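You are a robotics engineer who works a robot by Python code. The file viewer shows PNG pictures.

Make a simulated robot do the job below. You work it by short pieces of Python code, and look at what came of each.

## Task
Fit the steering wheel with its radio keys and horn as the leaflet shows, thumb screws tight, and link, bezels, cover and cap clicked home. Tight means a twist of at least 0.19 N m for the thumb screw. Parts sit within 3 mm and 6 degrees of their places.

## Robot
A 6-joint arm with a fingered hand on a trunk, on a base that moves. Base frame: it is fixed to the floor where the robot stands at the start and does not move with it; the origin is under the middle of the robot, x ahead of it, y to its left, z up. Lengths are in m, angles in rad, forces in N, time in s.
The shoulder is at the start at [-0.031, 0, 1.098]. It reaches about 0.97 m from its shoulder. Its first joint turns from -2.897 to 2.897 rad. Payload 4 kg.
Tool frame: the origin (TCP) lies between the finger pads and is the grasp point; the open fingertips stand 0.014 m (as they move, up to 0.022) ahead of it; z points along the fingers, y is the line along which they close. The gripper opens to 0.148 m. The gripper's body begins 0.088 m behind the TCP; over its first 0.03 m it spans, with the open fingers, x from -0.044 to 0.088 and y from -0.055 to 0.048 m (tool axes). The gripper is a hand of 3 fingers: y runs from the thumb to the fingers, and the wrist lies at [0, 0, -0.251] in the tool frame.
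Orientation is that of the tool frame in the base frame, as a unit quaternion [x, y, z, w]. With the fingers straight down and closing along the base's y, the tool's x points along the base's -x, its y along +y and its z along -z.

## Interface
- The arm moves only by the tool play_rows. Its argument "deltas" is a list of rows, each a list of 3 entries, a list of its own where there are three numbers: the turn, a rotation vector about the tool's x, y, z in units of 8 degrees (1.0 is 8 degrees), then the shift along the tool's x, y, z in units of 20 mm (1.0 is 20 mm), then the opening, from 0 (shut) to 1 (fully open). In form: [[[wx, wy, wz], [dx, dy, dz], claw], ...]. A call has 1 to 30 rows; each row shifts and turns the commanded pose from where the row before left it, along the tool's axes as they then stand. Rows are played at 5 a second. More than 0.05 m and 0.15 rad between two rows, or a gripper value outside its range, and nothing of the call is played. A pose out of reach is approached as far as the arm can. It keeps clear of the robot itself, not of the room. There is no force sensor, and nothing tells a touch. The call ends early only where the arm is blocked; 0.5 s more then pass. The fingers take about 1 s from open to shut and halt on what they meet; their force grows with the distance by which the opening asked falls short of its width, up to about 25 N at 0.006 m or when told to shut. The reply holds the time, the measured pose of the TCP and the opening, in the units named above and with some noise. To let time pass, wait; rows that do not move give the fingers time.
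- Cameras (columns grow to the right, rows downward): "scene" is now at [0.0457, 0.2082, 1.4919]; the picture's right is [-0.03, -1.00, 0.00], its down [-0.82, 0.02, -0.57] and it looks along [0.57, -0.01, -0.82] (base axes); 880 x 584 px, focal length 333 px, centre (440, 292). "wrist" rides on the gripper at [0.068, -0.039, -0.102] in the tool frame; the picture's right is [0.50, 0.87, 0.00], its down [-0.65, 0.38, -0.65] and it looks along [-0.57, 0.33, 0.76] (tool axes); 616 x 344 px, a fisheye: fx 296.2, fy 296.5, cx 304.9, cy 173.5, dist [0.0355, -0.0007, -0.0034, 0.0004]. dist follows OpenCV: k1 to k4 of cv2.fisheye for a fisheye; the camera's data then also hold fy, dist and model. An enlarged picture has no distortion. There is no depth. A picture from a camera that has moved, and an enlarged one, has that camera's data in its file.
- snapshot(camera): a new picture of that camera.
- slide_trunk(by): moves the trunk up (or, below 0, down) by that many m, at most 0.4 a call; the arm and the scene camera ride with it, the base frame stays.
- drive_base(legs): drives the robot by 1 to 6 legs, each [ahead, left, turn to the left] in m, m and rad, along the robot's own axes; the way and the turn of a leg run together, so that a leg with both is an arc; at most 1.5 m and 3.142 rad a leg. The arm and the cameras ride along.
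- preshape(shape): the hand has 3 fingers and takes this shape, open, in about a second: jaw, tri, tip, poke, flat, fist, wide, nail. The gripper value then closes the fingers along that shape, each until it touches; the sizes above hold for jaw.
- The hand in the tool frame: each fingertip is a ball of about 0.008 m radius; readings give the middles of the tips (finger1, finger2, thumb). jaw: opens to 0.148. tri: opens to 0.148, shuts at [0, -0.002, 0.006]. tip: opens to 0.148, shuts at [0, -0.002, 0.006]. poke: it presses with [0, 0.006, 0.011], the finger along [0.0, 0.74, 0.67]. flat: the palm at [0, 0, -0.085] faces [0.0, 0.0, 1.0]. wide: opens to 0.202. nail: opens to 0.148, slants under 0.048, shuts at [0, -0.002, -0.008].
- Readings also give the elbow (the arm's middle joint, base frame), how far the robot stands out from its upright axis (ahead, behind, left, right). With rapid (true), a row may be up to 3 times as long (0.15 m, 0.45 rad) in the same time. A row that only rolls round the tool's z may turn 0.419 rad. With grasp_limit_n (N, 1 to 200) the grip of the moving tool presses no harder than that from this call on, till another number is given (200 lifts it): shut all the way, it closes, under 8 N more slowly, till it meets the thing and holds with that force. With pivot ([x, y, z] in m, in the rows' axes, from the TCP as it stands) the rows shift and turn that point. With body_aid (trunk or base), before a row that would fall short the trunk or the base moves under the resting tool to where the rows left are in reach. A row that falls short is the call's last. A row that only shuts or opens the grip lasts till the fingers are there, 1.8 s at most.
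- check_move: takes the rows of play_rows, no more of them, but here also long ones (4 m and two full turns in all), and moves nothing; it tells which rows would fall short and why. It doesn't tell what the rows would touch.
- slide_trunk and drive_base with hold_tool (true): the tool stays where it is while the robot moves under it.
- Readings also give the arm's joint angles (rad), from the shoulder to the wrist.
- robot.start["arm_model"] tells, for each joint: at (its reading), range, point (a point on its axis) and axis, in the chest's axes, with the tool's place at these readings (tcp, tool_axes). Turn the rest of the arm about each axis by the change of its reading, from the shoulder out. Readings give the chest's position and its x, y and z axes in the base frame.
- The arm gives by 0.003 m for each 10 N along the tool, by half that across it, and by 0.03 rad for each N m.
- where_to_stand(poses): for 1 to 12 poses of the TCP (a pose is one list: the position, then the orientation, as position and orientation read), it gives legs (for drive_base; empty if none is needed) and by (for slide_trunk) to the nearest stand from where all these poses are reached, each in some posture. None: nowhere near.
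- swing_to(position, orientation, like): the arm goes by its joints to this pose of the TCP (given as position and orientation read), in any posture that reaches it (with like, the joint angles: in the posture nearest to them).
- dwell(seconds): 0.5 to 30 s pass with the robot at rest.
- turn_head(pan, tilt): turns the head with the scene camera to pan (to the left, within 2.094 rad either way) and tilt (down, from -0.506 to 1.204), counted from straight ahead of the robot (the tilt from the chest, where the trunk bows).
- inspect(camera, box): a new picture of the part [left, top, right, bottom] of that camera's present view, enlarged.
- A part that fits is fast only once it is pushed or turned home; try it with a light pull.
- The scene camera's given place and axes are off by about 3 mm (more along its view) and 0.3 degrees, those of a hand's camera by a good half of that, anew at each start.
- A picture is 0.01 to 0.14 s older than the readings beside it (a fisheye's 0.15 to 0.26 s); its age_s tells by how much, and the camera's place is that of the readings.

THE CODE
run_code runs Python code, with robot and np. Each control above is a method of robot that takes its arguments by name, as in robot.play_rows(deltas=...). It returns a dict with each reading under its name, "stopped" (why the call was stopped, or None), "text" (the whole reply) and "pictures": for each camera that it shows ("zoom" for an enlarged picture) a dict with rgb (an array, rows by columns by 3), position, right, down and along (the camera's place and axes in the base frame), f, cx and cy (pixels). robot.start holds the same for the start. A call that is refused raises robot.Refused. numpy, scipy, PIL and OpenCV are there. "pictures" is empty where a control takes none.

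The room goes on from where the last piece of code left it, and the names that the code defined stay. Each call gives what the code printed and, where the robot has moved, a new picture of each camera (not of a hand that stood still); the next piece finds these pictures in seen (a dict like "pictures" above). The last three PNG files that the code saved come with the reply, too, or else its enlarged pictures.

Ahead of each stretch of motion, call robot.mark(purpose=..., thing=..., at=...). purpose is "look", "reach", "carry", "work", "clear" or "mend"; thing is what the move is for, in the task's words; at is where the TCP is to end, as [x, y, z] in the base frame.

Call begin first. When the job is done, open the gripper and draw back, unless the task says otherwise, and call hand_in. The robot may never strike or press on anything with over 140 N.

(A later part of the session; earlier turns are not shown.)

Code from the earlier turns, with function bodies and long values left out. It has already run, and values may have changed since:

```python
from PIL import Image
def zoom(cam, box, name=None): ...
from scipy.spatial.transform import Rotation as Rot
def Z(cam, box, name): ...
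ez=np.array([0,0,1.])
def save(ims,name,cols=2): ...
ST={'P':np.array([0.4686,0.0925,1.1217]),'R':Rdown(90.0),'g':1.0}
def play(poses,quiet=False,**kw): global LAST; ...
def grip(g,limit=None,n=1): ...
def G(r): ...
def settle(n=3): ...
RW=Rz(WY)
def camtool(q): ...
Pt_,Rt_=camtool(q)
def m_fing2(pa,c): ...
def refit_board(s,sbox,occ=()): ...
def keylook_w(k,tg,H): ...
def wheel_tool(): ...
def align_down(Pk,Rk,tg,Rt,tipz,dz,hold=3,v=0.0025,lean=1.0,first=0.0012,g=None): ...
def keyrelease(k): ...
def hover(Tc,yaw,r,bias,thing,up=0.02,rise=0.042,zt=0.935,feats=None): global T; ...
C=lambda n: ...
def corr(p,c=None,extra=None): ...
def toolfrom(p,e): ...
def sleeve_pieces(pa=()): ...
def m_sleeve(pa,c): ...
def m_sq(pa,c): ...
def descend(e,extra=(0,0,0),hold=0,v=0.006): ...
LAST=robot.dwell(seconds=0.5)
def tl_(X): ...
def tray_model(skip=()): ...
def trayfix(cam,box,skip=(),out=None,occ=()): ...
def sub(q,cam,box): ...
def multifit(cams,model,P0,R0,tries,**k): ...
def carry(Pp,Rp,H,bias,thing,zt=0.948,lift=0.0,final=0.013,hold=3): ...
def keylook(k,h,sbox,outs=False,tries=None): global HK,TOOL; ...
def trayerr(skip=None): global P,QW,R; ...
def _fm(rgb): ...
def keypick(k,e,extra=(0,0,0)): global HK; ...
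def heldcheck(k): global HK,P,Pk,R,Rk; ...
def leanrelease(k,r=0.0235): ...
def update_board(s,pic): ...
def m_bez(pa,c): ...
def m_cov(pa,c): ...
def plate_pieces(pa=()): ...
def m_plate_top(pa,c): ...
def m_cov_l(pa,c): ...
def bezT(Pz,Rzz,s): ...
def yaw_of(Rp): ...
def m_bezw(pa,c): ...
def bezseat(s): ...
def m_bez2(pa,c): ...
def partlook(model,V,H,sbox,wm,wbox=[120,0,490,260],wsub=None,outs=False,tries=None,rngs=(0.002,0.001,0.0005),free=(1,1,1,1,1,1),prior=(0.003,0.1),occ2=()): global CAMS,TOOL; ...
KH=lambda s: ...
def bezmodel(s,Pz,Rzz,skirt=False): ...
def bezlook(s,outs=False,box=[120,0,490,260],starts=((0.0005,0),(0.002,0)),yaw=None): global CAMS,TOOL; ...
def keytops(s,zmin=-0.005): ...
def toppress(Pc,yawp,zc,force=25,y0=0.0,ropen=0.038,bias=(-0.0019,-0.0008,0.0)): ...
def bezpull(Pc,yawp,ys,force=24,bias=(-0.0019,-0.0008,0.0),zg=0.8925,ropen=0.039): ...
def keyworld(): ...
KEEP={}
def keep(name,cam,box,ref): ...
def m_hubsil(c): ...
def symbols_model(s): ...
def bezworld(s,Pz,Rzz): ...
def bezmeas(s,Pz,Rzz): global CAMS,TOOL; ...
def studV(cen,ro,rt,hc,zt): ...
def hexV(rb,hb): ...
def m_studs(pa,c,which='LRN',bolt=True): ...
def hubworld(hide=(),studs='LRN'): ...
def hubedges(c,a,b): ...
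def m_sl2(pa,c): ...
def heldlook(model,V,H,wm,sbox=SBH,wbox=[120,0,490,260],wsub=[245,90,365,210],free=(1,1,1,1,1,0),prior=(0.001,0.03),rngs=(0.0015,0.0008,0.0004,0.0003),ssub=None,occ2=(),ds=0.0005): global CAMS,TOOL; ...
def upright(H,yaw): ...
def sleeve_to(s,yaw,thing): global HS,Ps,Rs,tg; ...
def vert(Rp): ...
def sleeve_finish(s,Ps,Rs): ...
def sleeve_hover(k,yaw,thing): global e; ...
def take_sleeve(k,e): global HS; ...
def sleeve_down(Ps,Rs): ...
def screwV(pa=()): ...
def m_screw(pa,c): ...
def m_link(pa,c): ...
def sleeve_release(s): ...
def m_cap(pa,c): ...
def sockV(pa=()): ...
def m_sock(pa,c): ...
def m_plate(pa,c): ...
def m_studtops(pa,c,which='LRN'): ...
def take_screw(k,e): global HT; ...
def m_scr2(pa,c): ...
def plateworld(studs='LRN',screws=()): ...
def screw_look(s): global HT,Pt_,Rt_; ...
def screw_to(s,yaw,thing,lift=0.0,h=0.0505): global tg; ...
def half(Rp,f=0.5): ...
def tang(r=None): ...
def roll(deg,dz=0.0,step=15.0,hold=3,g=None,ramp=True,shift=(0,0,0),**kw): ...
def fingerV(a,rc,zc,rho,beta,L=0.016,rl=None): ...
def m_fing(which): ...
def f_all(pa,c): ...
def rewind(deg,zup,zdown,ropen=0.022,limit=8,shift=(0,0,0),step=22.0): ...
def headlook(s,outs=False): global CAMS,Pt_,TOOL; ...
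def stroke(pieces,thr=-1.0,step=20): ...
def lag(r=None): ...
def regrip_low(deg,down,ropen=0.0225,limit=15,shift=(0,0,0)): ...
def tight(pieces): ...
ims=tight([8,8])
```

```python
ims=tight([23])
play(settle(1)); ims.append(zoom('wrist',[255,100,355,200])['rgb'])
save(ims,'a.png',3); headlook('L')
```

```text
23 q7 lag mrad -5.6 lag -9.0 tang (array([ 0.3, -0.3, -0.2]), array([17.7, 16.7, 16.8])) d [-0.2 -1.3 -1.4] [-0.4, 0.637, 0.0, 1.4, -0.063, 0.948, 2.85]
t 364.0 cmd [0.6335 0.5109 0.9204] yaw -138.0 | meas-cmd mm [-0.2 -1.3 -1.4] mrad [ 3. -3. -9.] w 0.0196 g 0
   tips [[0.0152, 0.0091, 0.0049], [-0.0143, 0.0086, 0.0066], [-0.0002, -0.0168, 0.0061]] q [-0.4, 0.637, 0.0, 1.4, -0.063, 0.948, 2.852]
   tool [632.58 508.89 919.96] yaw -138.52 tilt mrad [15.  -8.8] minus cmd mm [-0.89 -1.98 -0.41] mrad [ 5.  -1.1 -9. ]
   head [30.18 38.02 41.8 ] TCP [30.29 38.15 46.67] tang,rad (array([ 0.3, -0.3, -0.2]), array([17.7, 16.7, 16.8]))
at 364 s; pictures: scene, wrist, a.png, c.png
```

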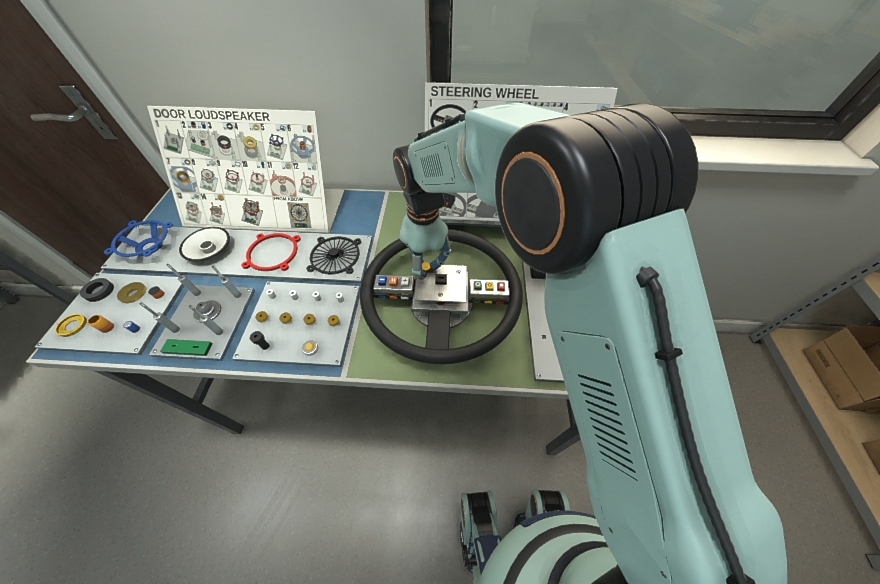

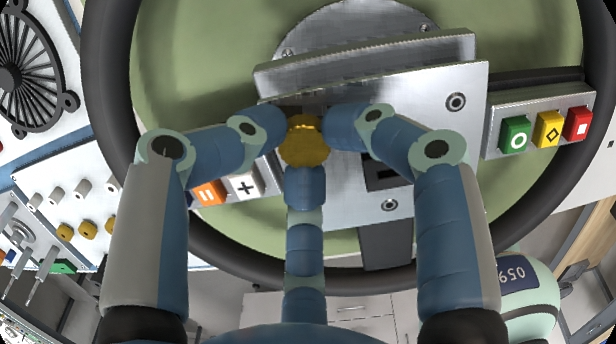

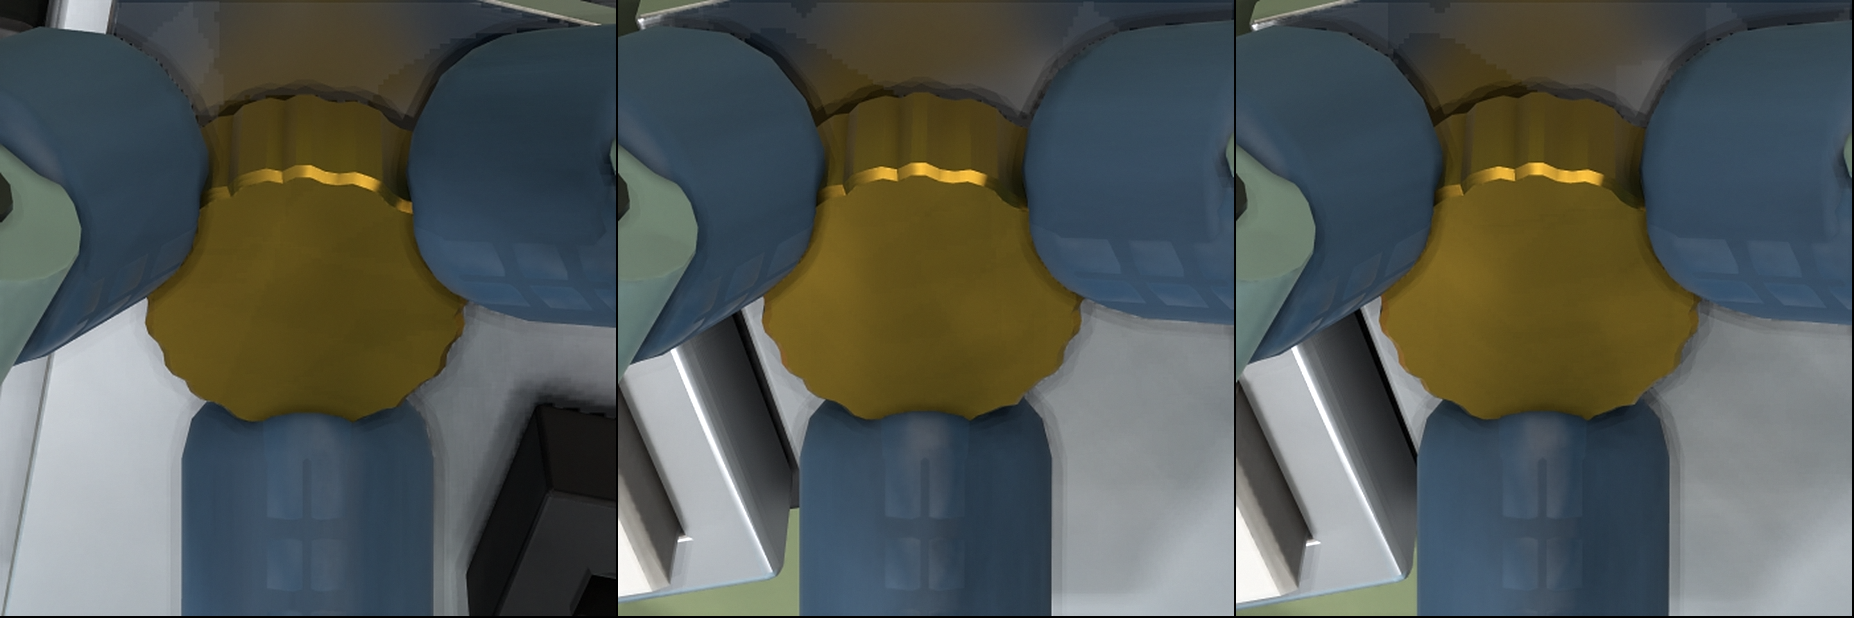

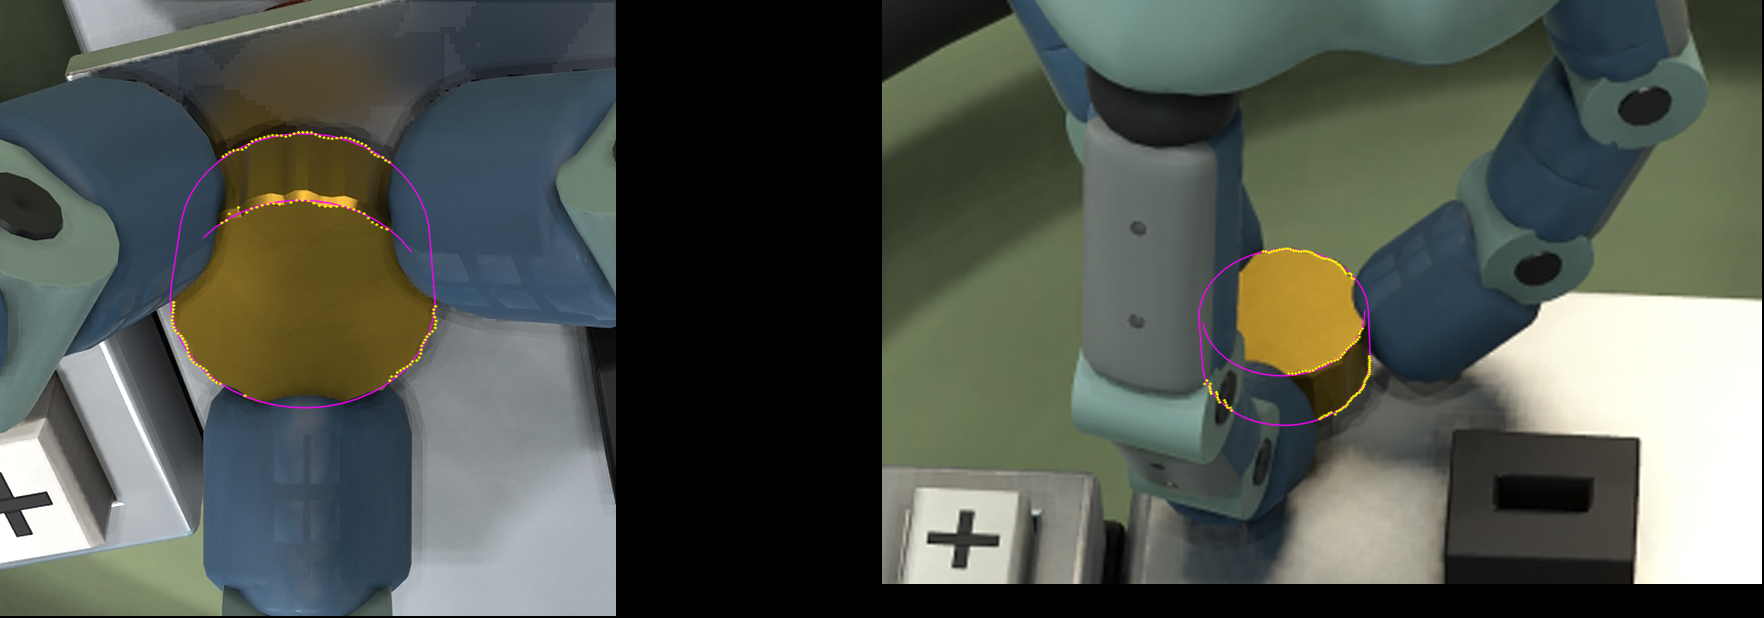

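```python
from scipy.ndimage import map_coordinates, gaussian_filter1d
def knurl(p=None,plot=None,N=None,h=None):
    p=p or zoom('wrist',[255,100,355,200]); q=corr(p); P,R=camtool(q)
    im=p['rgb'].astype(float); y=(im[...,0]+im[...,1]-2*im[...,2])/(im.sum(2)+10)
    c=np.array([0,0,(P[2]-Pt_[2]) if h is None else h]); az=np.radians(np.arange(0,360,1.0)); rr=np.linspace(0.0095,0.0145,60)
    X=c+np.stack([np.cos(az)[:,None]*rr,np.sin(az)[:,None]*rr,0*az[:,None]*rr],-1); X=X@R.T+P-np.array(q['position'])
    u=q['cx']+q['f']*(X@np.array(q['right']))/(X@np.array(q['along'])); v=q['cy']+q['f']*(X@np.array(q['down']))/(X@np.array(q['along']))
    S=map_coordinates(y,[v,u],order=1); lo=S[:,-6:].mean(1,keepdims=True); hi=S[:,:6].mean(1,keepdims=True)
    r=(np.clip((S-lo)/np.maximum(hi-lo,1e-3),0,1).mean(1)*5+9.5); ok=np.zeros(360,bool)
    for m in (90,210): ok[m-27:m+28]=True
    d=np.zeros(360)
    for m in (90,210):
        i=np.arange(m-27,m+28); d[i]=r[i]-np.polyval(np.polyfit(i,r[i],2),i)
    if plot:
        Image.fromarray(np.clip(S.T*255/0.9,0,255).astype(np.uint8)).resize((1440,240)).save(plot)
    if N is None: return {n:(round(abs(z)*2,3),round(np.degrees(np.angle(z))/n,1)) for n in (14,16,18,20,22,24) for z in [(d[ok]*np.exp(1j*n*az[ok])).mean()]}
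    z=(d[ok]*np.exp(1j*N*az[ok])).mean(); return round(np.degrees(np.angle(z))/N,1),round(abs(z)*2,2)
print(knurl(plot='a.png')); print(knurl(KEEP['t0'][1]) )
```

```text
{14: (np.float64(0.102), np.float64(8.7)), 16: (np.float64(0.103), np.float64(-5.8)), 18: (np.float64(0.06), np.float64(-8.8)), 20: (np.float64(0.152), np.float64(-2.2)), 22: (np.float64(0.078), np.float64(1.7)), 24: (np.float64(0.042), np.float64(4.5))}
{14: (np.float64(0.068), np.float64(10.6)), 16: (np.float64(0.036), np.float64(1.1)), 18: (np.float64(0.162), np.float64(-9.1)), 20: (np.float64(0.131), np.float64(-2.4)), 22: (np.float64(0.021), np.float64(-2.4)), 24: (np.float64(0.048), np.float64(-1.5))}
at 364 s; pictures: a.png
```

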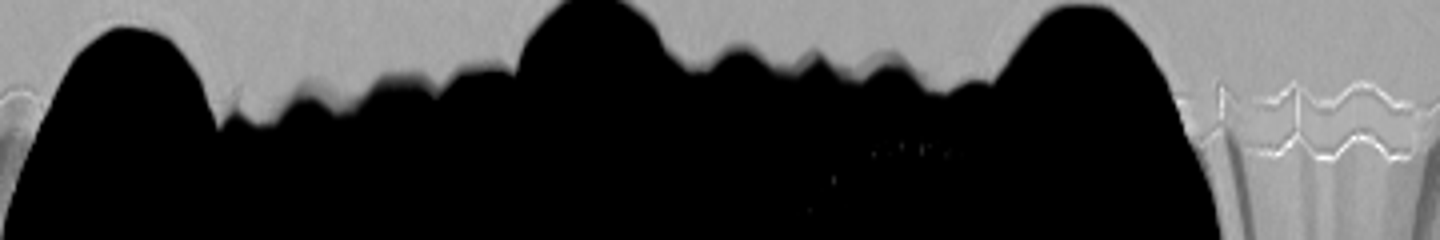

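```python
def kprof(h=None):
    p=zoom('wrist',[255,100,355,200]); q=corr(p); P,R=camtool(q)
    im=p['rgb'].astype(float); y=(im[...,0]+im[...,1]-2*im[...,2])/(im.sum(2)+10)
    c=np.array([0,0,(P[2]-Pt_[2]) if h is None else h]); az=np.radians(np.arange(0,360,1.0)); rr=np.linspace(0.009,0.015,72)
    X=c+np.stack([np.cos(az)[:,None]*rr,np.sin(az)[:,None]*rr,0*az[:,None]*rr],-1); X=X@R.T+P-np.array(q['position'])
    u=q['cx']+q['f']*(X@np.array(q['right']))/(X@np.array(q['along'])); v=q['cy']+q['f']*(X@np.array(q['down']))/(X@np.array(q['along']))
    S=map_coordinates(y,[v,u],order=1); lo=S[:,-6:].mean(1,keepdims=True); hi=S[:,:6].mean(1,keepdims=True)
    r=(np.clip((S-lo)/np.maximum(hi-lo,1e-3),0,1).mean(1)*6+9); d=[]
    for m in (90,210):
        i=np.arange(m-30,m+31); d.append(r[i]-np.polyval(np.polyfit(i,r[i],2),i))
    return np.array(d),p['rgb']
def kshift(a,b):
    sh=np.arange(-9,10); c=[np.corrcoef(a[:,9:-9].ravel(),b[:,9+s:61-9+s].ravel())[0,1] for s in sh]; i=int(np.argmax(c))
    return int(sh[i]),round(c[i],2),round(c[9],2)
def turn(pieces,step=20,tol=3):
    k0,im=kprof(); ims=[im]; done=0; q0=LAST['joint angles'][6]
    for d in pieces:
        roll(d,0.0,step=step,hold=0,ramp=d>45,quiet=True); done+=d; k,im=kprof(); ims.append(im); s=kshift(k0,k)
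        print(done,'knurl',s,'lag',lag(),'z',round((LAST['position'][2]-ST['P'][2])*1e3,1),'w',LAST['width'],'q7',LAST['joint angles'][6])
        if abs(s[0])>=tol or s[1]<0.5: break
        k0=k
    save(ims,'a.png',min(3,len(ims))); return done
robot.mark(purpose='work',thing='first thumb screw',at=(ST['P']+ez*0.005).tolist())
rewind(326,0.011,0.0061,ropen=0.022,limit=8)
headlook('L')
turn([110,108,108])
```

```text
t 370.8 cmd [0.6335 0.5109 0.9253] yaw -172.0 | meas-cmd mm [ 0.1 -1.1 -0.8] mrad [ 0.  1. -9.] w 0.02 g 0
   tips [[0.015, 0.0088, 0.0056], [-0.0153, 0.0095, 0.0059], [0.0004, -0.0173, 0.0056]] q [-0.403, 0.635, 0.0, 1.388, -0.068, 0.967, -2.836]
t 371.4 cmd [0.6335 0.5109 0.9253] yaw -172.0 | meas-cmd mm [ 0.1 -1.  -0.5] mrad [ 0.  1. -9.] w 0.0191 g 0
   tips [[0.0153, 0.0075, 0.0055], [-0.0153, 0.0095, 0.0059], [0.0004, -0.0173, 0.0056]] q [-0.403, 0.635, 0.0, 1.388, -0.068, 0.969, -2.836]
   tool [632.75 508.65 925.56] yaw -172.60 tilt mrad [ 9.8 -8.5] minus cmd mm [-0.72 -2.22  0.29] mrad [ -0.1  -0.8 -10.4]
   head [30.11 37.98 41.99] TCP [30.47 37.93 52.27] tang,rad (array([-1.2, -0.6,  0.4]), array([17. , 18. , 17.3]))
110 knurl (-1, np.float64(0.17), np.float64(0.16)) lag -15.0 z 2.4 w 0.0197 q7 -0.909
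at 373 s; pictures: scene, wrist, c.png, a.png
```

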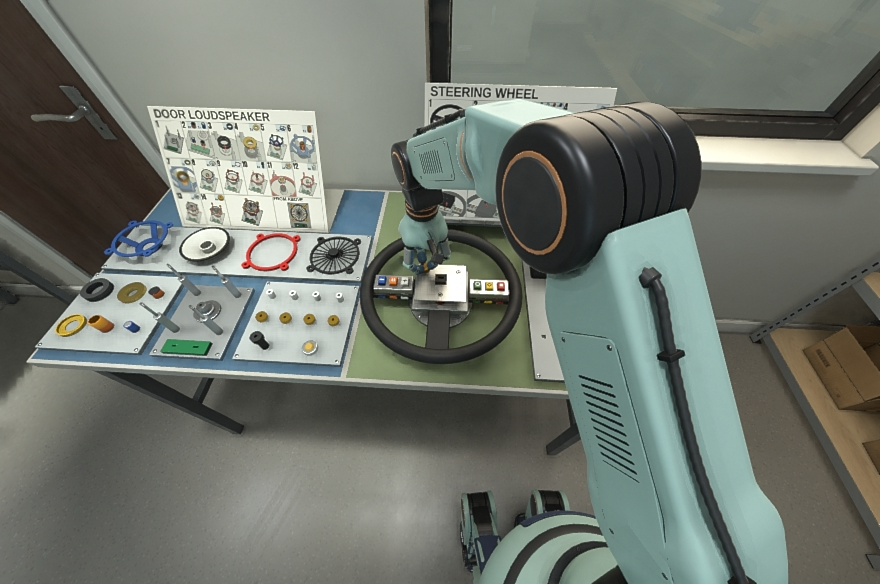

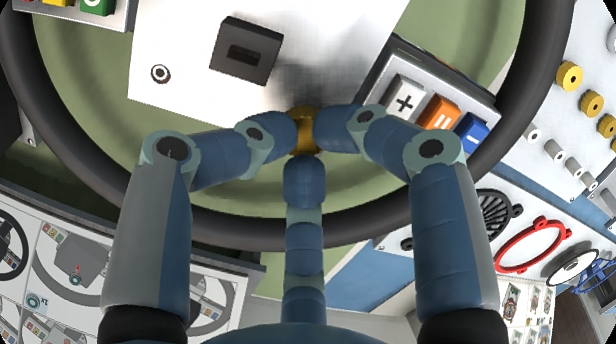

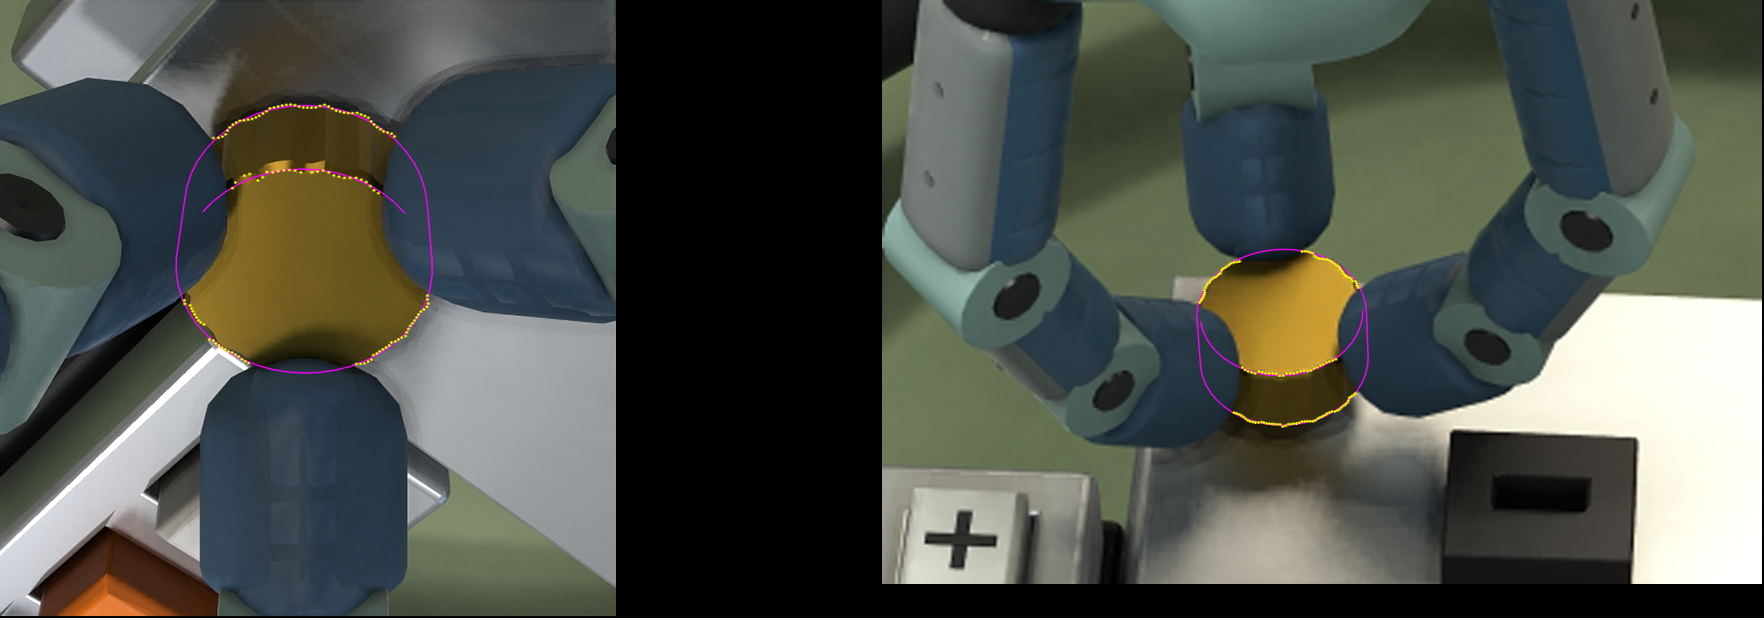

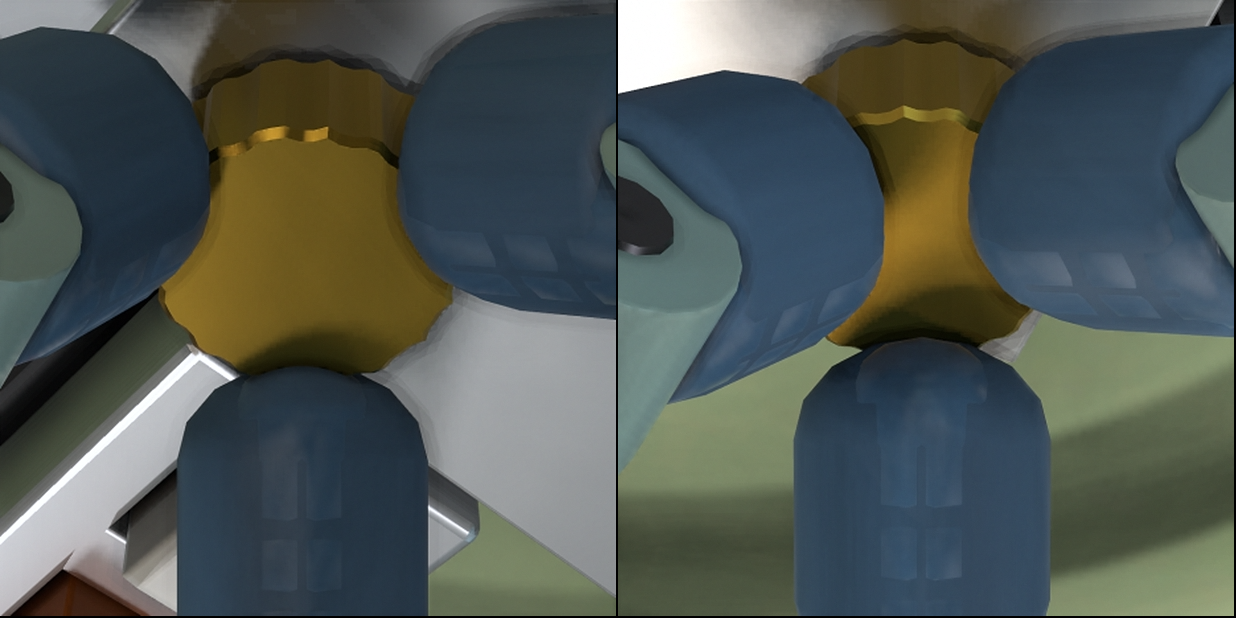

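```python
regrip_low(62,0.0049,limit=15)
headlook('L')
k0,im0=kprof()
ims=[im0]; q0=LAST['joint angles'][6]
roll(12,0,step=6,hold=2,ramp=False,quiet=True); k1,im=kprof(); ims.append(im)
print('knurl',kshift(k0,k1),'lag',lag(),'q7lag',(np.radians(12)-(LAST['joint angles'][6]-q0))*1e3,tang())
save(ims,'a.png',2)
```

```text
open lag -1.7
t 376.7 cmd [0.6335 0.5109 0.9204] yaw 140.0 | meas-cmd mm [-0.2 -0.5 -1. ] mrad [ 0. -1. -3.] w 0.0194 g 0
   tips [[0.0137, 0.0081, 0.0056], [-0.0149, 0.0092, 0.0064], [-0.0005, -0.0175, 0.0061]] q [-0.401, 0.641, 0.0, 1.395, -0.066, 0.955, -2.002]
t 377.2 cmd [0.6335 0.5109 0.9204] yaw 140.0 | meas-cmd mm [-0.3 -0.4 -1.1] mrad [-0.  1. -8.] w 0.0195 g 0
   tips [[0.0137, 0.0081, 0.0056], [-0.0149, 0.0092, 0.0064], [-0.0005, -0.0175, 0.0061]] q [-0.401, 0.641, 0.0, 1.395, -0.066, 0.955, -2.002]
shut lag -8.0
   tool [631.94 508.45 919.66] yaw 139.71 tilt mrad [11.  -5.8] minus cmd mm [-1.53 -2.42 -0.71] mrad [ 1.   1.8 -5.1]
   head [30.04 37.83 41.76] TCP [29.68 37.66 46.36] tang,rad (array([ 0.2, -0.5, -0.5]), array([15.9, 17.5, 17.5]))
knurl (-4, np.float64(0.43), np.float64(0.04)) lag -5.2 q7lag -3.5604897606802965 (array([-0.3, -1.3, -0.5]), array([17.9, 16.8, 17.5]))
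at 378 s; pictures: scene, wrist, c.png, a.png
```

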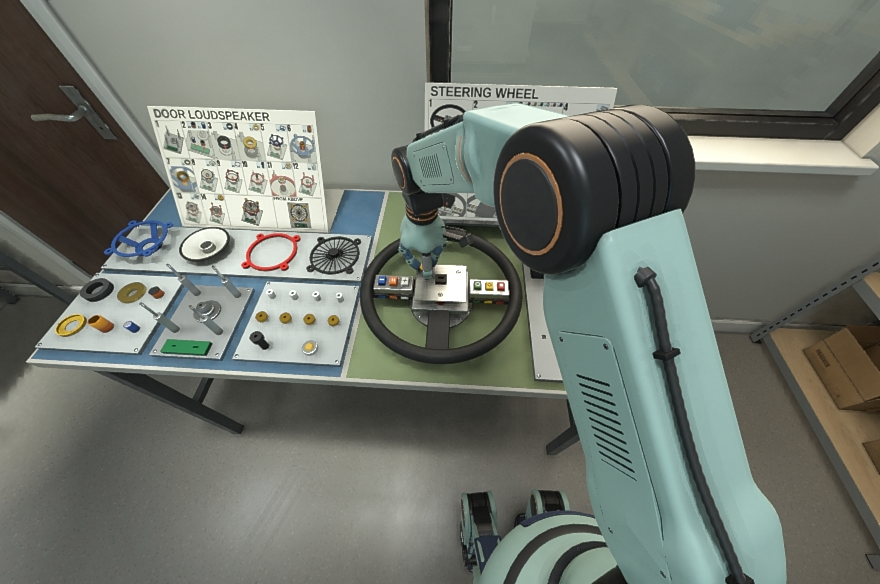

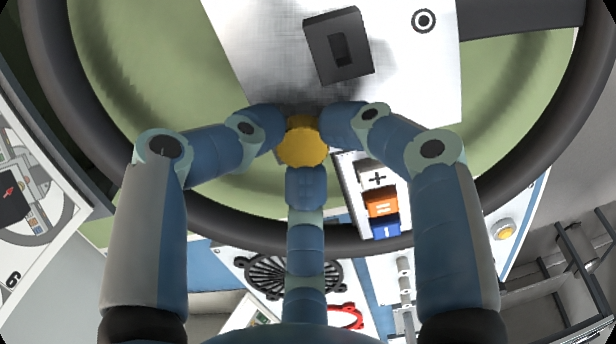

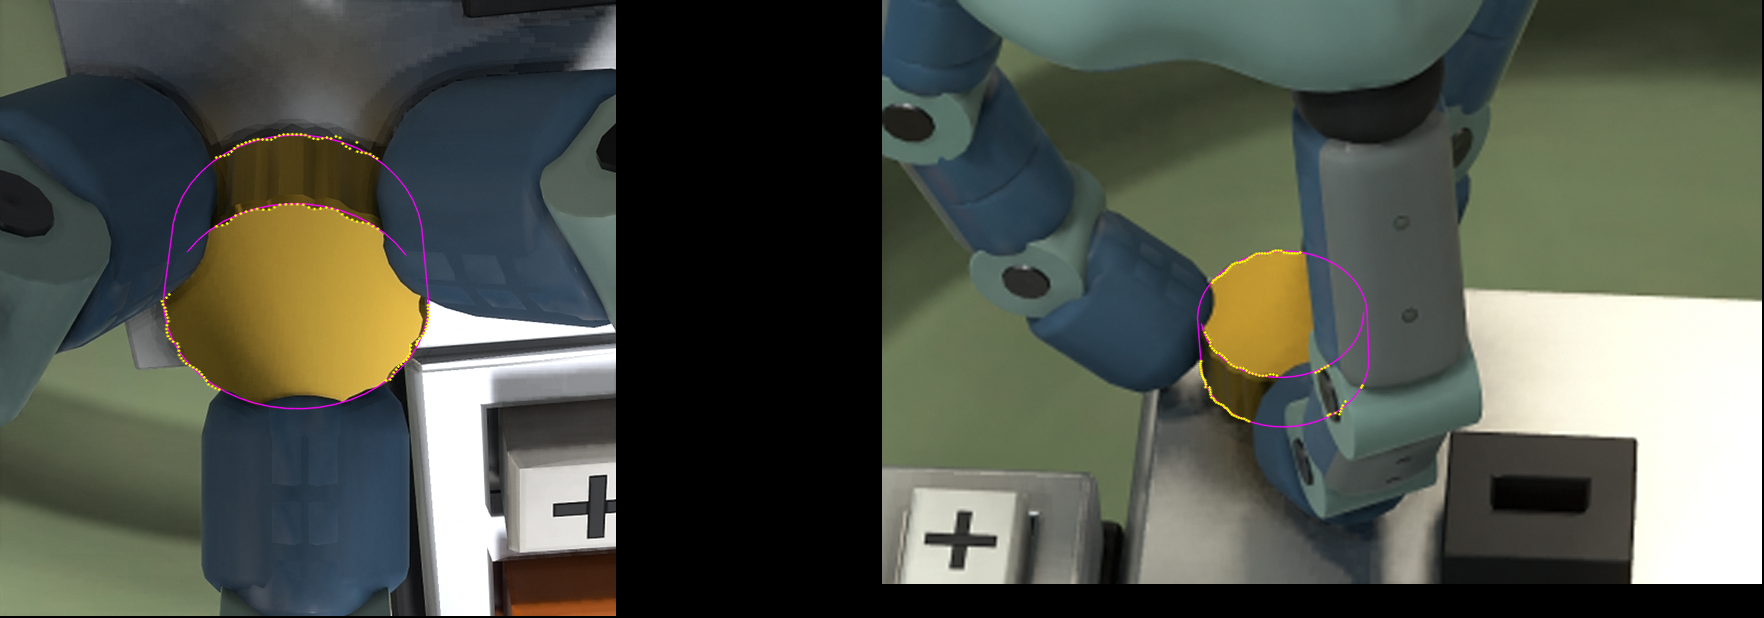

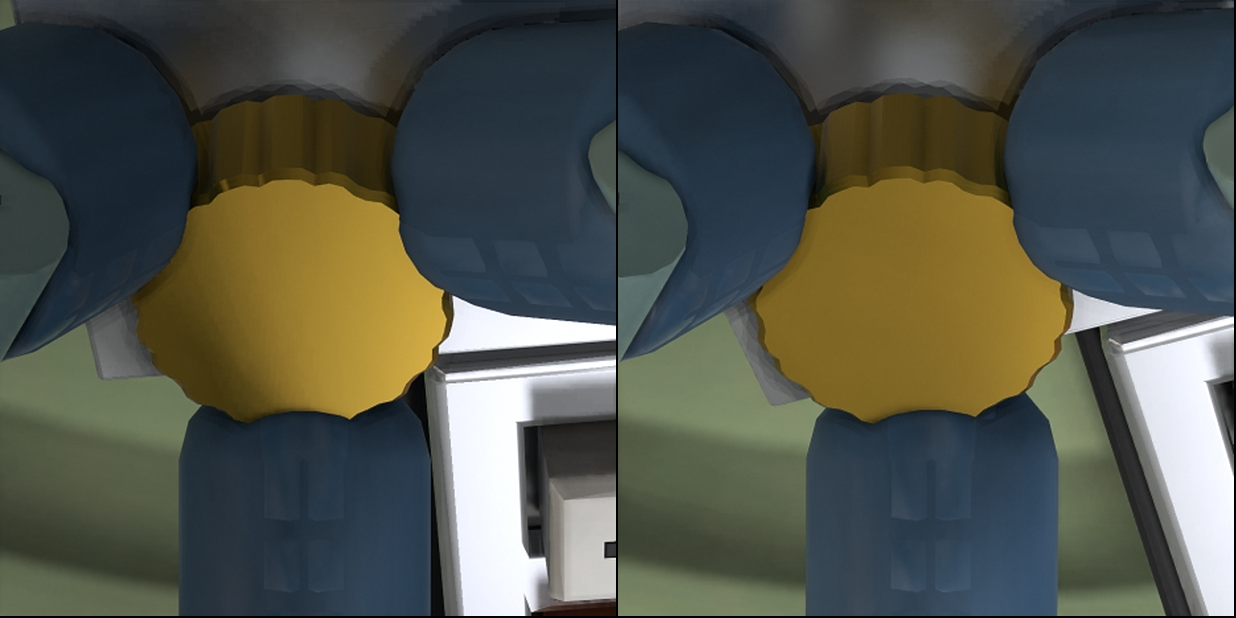

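```python
def polar(p=None,h=None,r0=0.010,r1=0.0135):
    p=p or zoom('wrist',[255,100,355,200]); q=corr(p); P,R=camtool(q)
    c=np.array([0,0,(P[2]-Pt_[2]) if h is None else h]); az=np.radians(np.arange(30,390,0.25)); rr=np.linspace(r0,r1,90)
    X=c+np.stack([np.cos(az)[:,None]*rr,np.sin(az)[:,None]*rr,0*az[:,None]*rr],-1); X=X@R.T+P-np.array(q['position'])
    u=q['cx']+q['f']*(X@np.array(q['right']))/(X@np.array(q['along'])); v=q['cy']+q['f']*(X@np.array(q['down']))/(X@np.array(q['along']))
    S=np.stack([map_coordinates(p['rgb'][...,k].astype(float),[v,u],order=1).T for k in range(3)],-1)
    S=np.clip(S*1.4,0,255).astype(np.uint8); S[:4,::40]=255; S[-2:]=0
    return S
POL=[polar()]; SC=[zoom('scene',[412,252,442,277])['rgb']]
for d in (10,10):
    roll(d,0,step=5,hold=2,ramp=False,quiet=True); POL.append(polar()); SC.append(zoom('scene',[412,252,442,277])['rgb'])
    print('lag',lag(),'q7',LAST['joint angles'][6],tang(),LAST['width'],((np.array(LAST['position'])-ST['P'])*1e3).round(1))
Image.fromarray(np.vstack(POL)).save('a.png'); save(SC,'b.png',3); Z('wrist',[255,100,355,200],'c')
```

```text
lag -7.9 q7 -1.618 (array([ 0.6, -0.8, -0.5]), array([16.4, 16.5, 17.5])) 0.0198 [-0.2 -0.1 -1.3]
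lag -4.9 q7 -1.443 (array([ 0.6, -1. , -0.5]), array([16.4, 16.4, 17.5])) 0.0198 [-0.1  0.  -1.3]
at 380 s; pictures: scene, wrist, a.png, c.png
```

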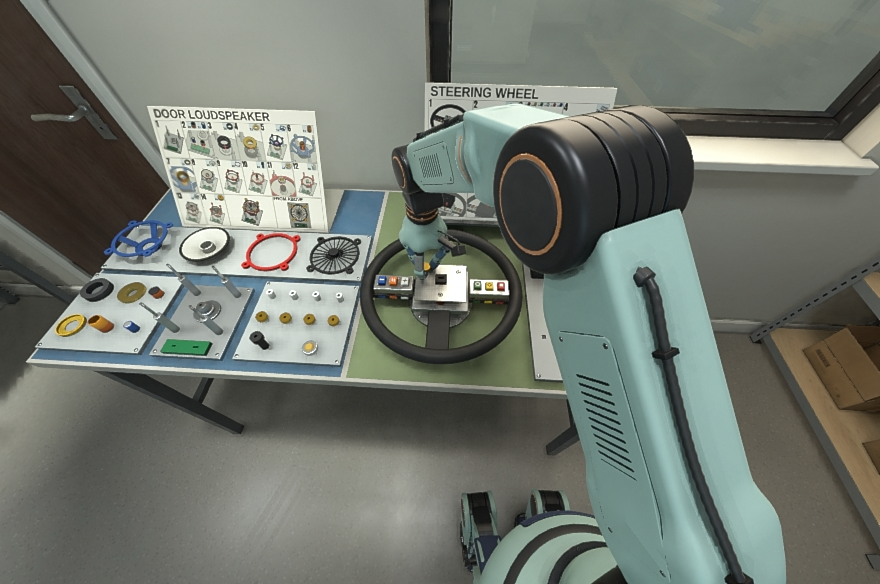

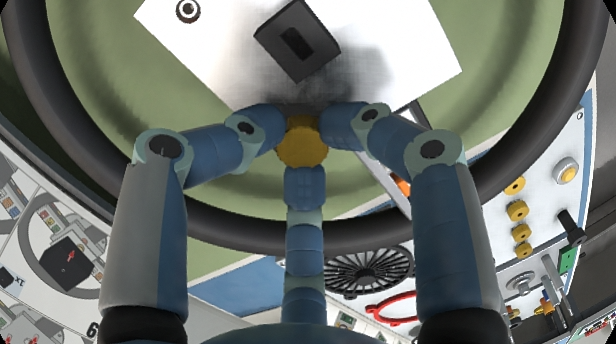

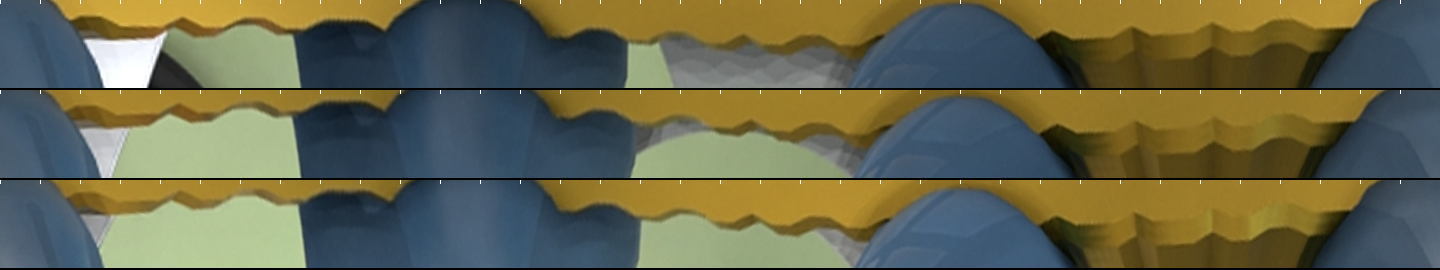

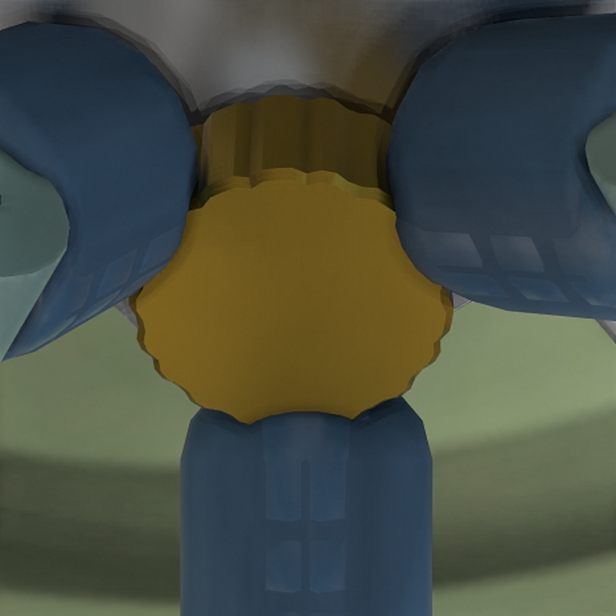

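```python
POL=POL[-1:]
roll(29,0,step=10,hold=2,ramp=False,quiet=True); POL.append(polar())
print('lag',lag(),'q7',LAST['joint angles'][6],tang(),LAST['width'],((np.array(LAST['position'])-ST['P'])*1e3).round(1))
headlook('L')
Image.fromarray(np.vstack(POL)).save('a.png'); Z('scene',[412,252,442,277],'b')
```

```text
lag -4.4 q7 -0.935 (array([ 0.6, -1. , -0.1]), array([16.4, 16.4, 17.1])) 0.0198 [ 0.2  0.  -1.2]
   tool [632.09 508.62 919.5 ] yaw 78.68 tilt mrad [ 9.8 -8.4] minus cmd mm [-1.38 -2.25 -0.87] mrad [-0.2 -0.8 -5.7]
   head [30.23 37.87 41.4 ] TCP [29.82 37.84 46.21] tang,rad (array([ 0.6, -1. , -0.1]), array([16.4, 16.4, 17.1]))
at 381 s; pictures: scene, wrist, c.png, a.png, b.png
```

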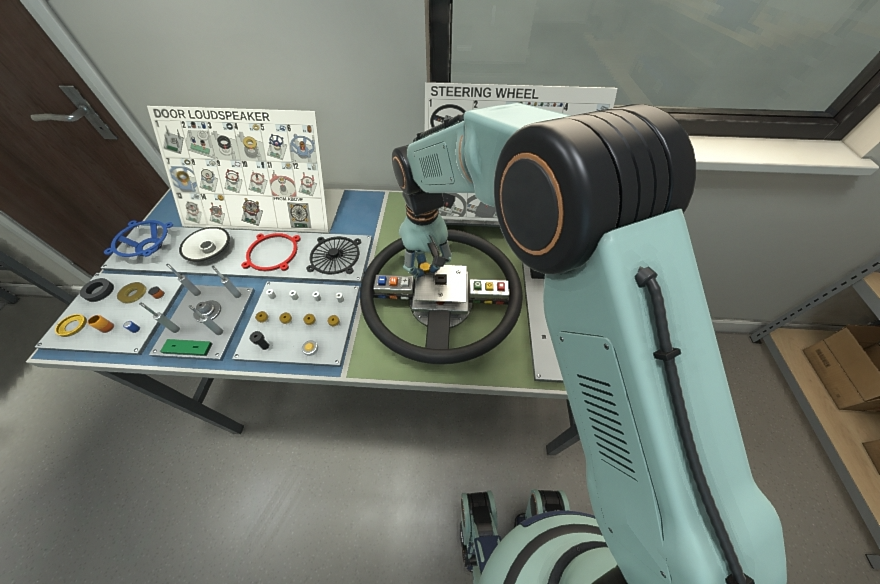

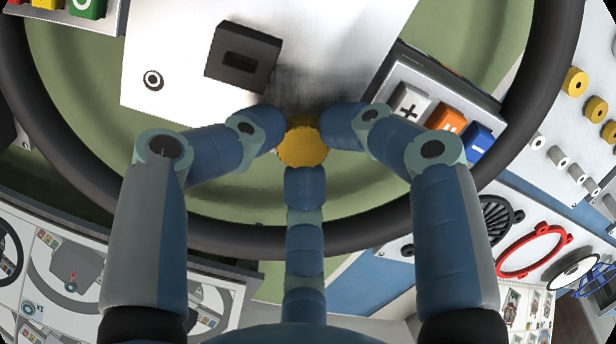

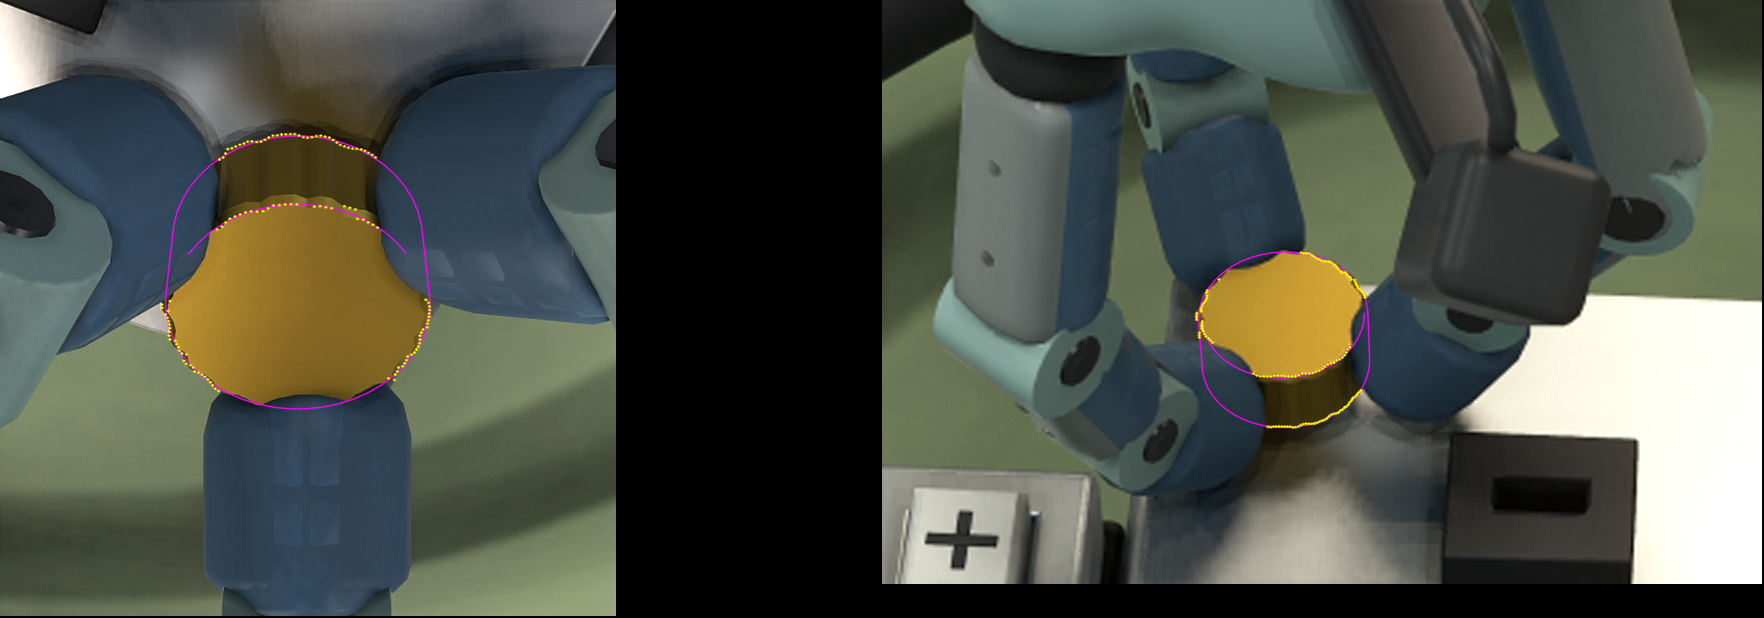

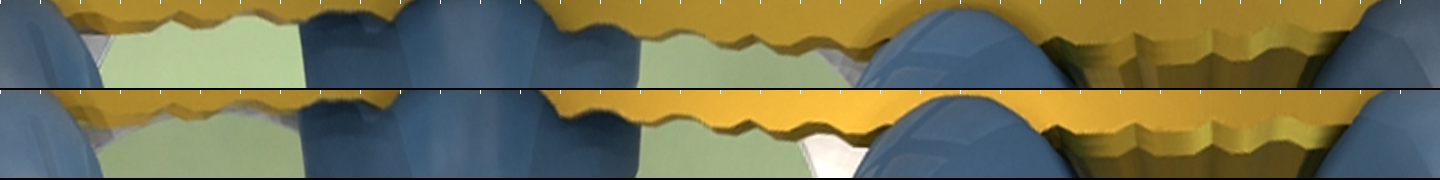

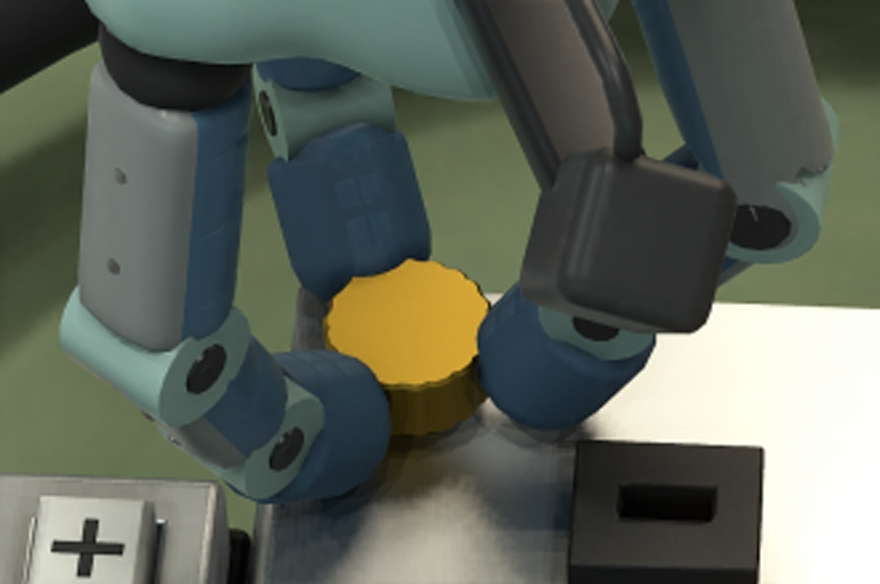

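```python
def ratchet(deg,ropen=0.0215,limit=15,shift=(0,0,0),down=0.0):
    g=G(ropen); P0,R0=ST['P'].copy(),ST['R'].copy(); sh=np.array(shift,float)
    play([(P0,R0,g)],quiet=True,grasp_limit_n=25)
    ps=[(P0+sh*u-ez*down*u,R0@Rot.from_rotvec([0,0,-np.radians(deg)*u]).as_matrix(),g) for u in (0.2,0.5,0.8,1,1)]
    play(ps,quiet=True); grip(0,limit=limit) if False else play([(ST['P'],ST['R'],0)],quiet=True,grasp_limit_n=limit)
def lowstroke(pieces,step=12):
    global POL,WI
    POL=[polar()]; WI=[zoom('wrist',[225,80,385,220])['rgb']]
    for d in pieces:
        roll(d,0,step=step,hold=1,ramp=False,quiet=True); POL.append(polar()); WI.append(zoom('wrist',[225,80,385,220])['rgb'])
        print(d,'lag',lag(),'q7',LAST['joint angles'][6],tang(),LAST['width'],((np.array(LAST['position'])-ST['P'])*1e3).round(1))
    Image.fromarray(np.vstack(POL)).save('a.png'); save(WI,'b.png',len(WI))
ratchet(62,shift=RW@[0.0002,0.0001,0]); lowstroke([31,31])
```

```text
31 lag -5.3 q7 -1.477 (array([-2.2, -0.5,  0.2]), array([17.9, 15.7, 17.1])) 0.0189 [ 0.5 -0.3 -0.9]
31 lag -2.4 q7 -0.935 (array([-2.8, -3.3,  0.2]), array([16.9, 16.1, 17.1])) 0.0189 [-0.4 -0.9 -1.1]
at 388 s; pictures: scene, wrist, a.png, b.png
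```

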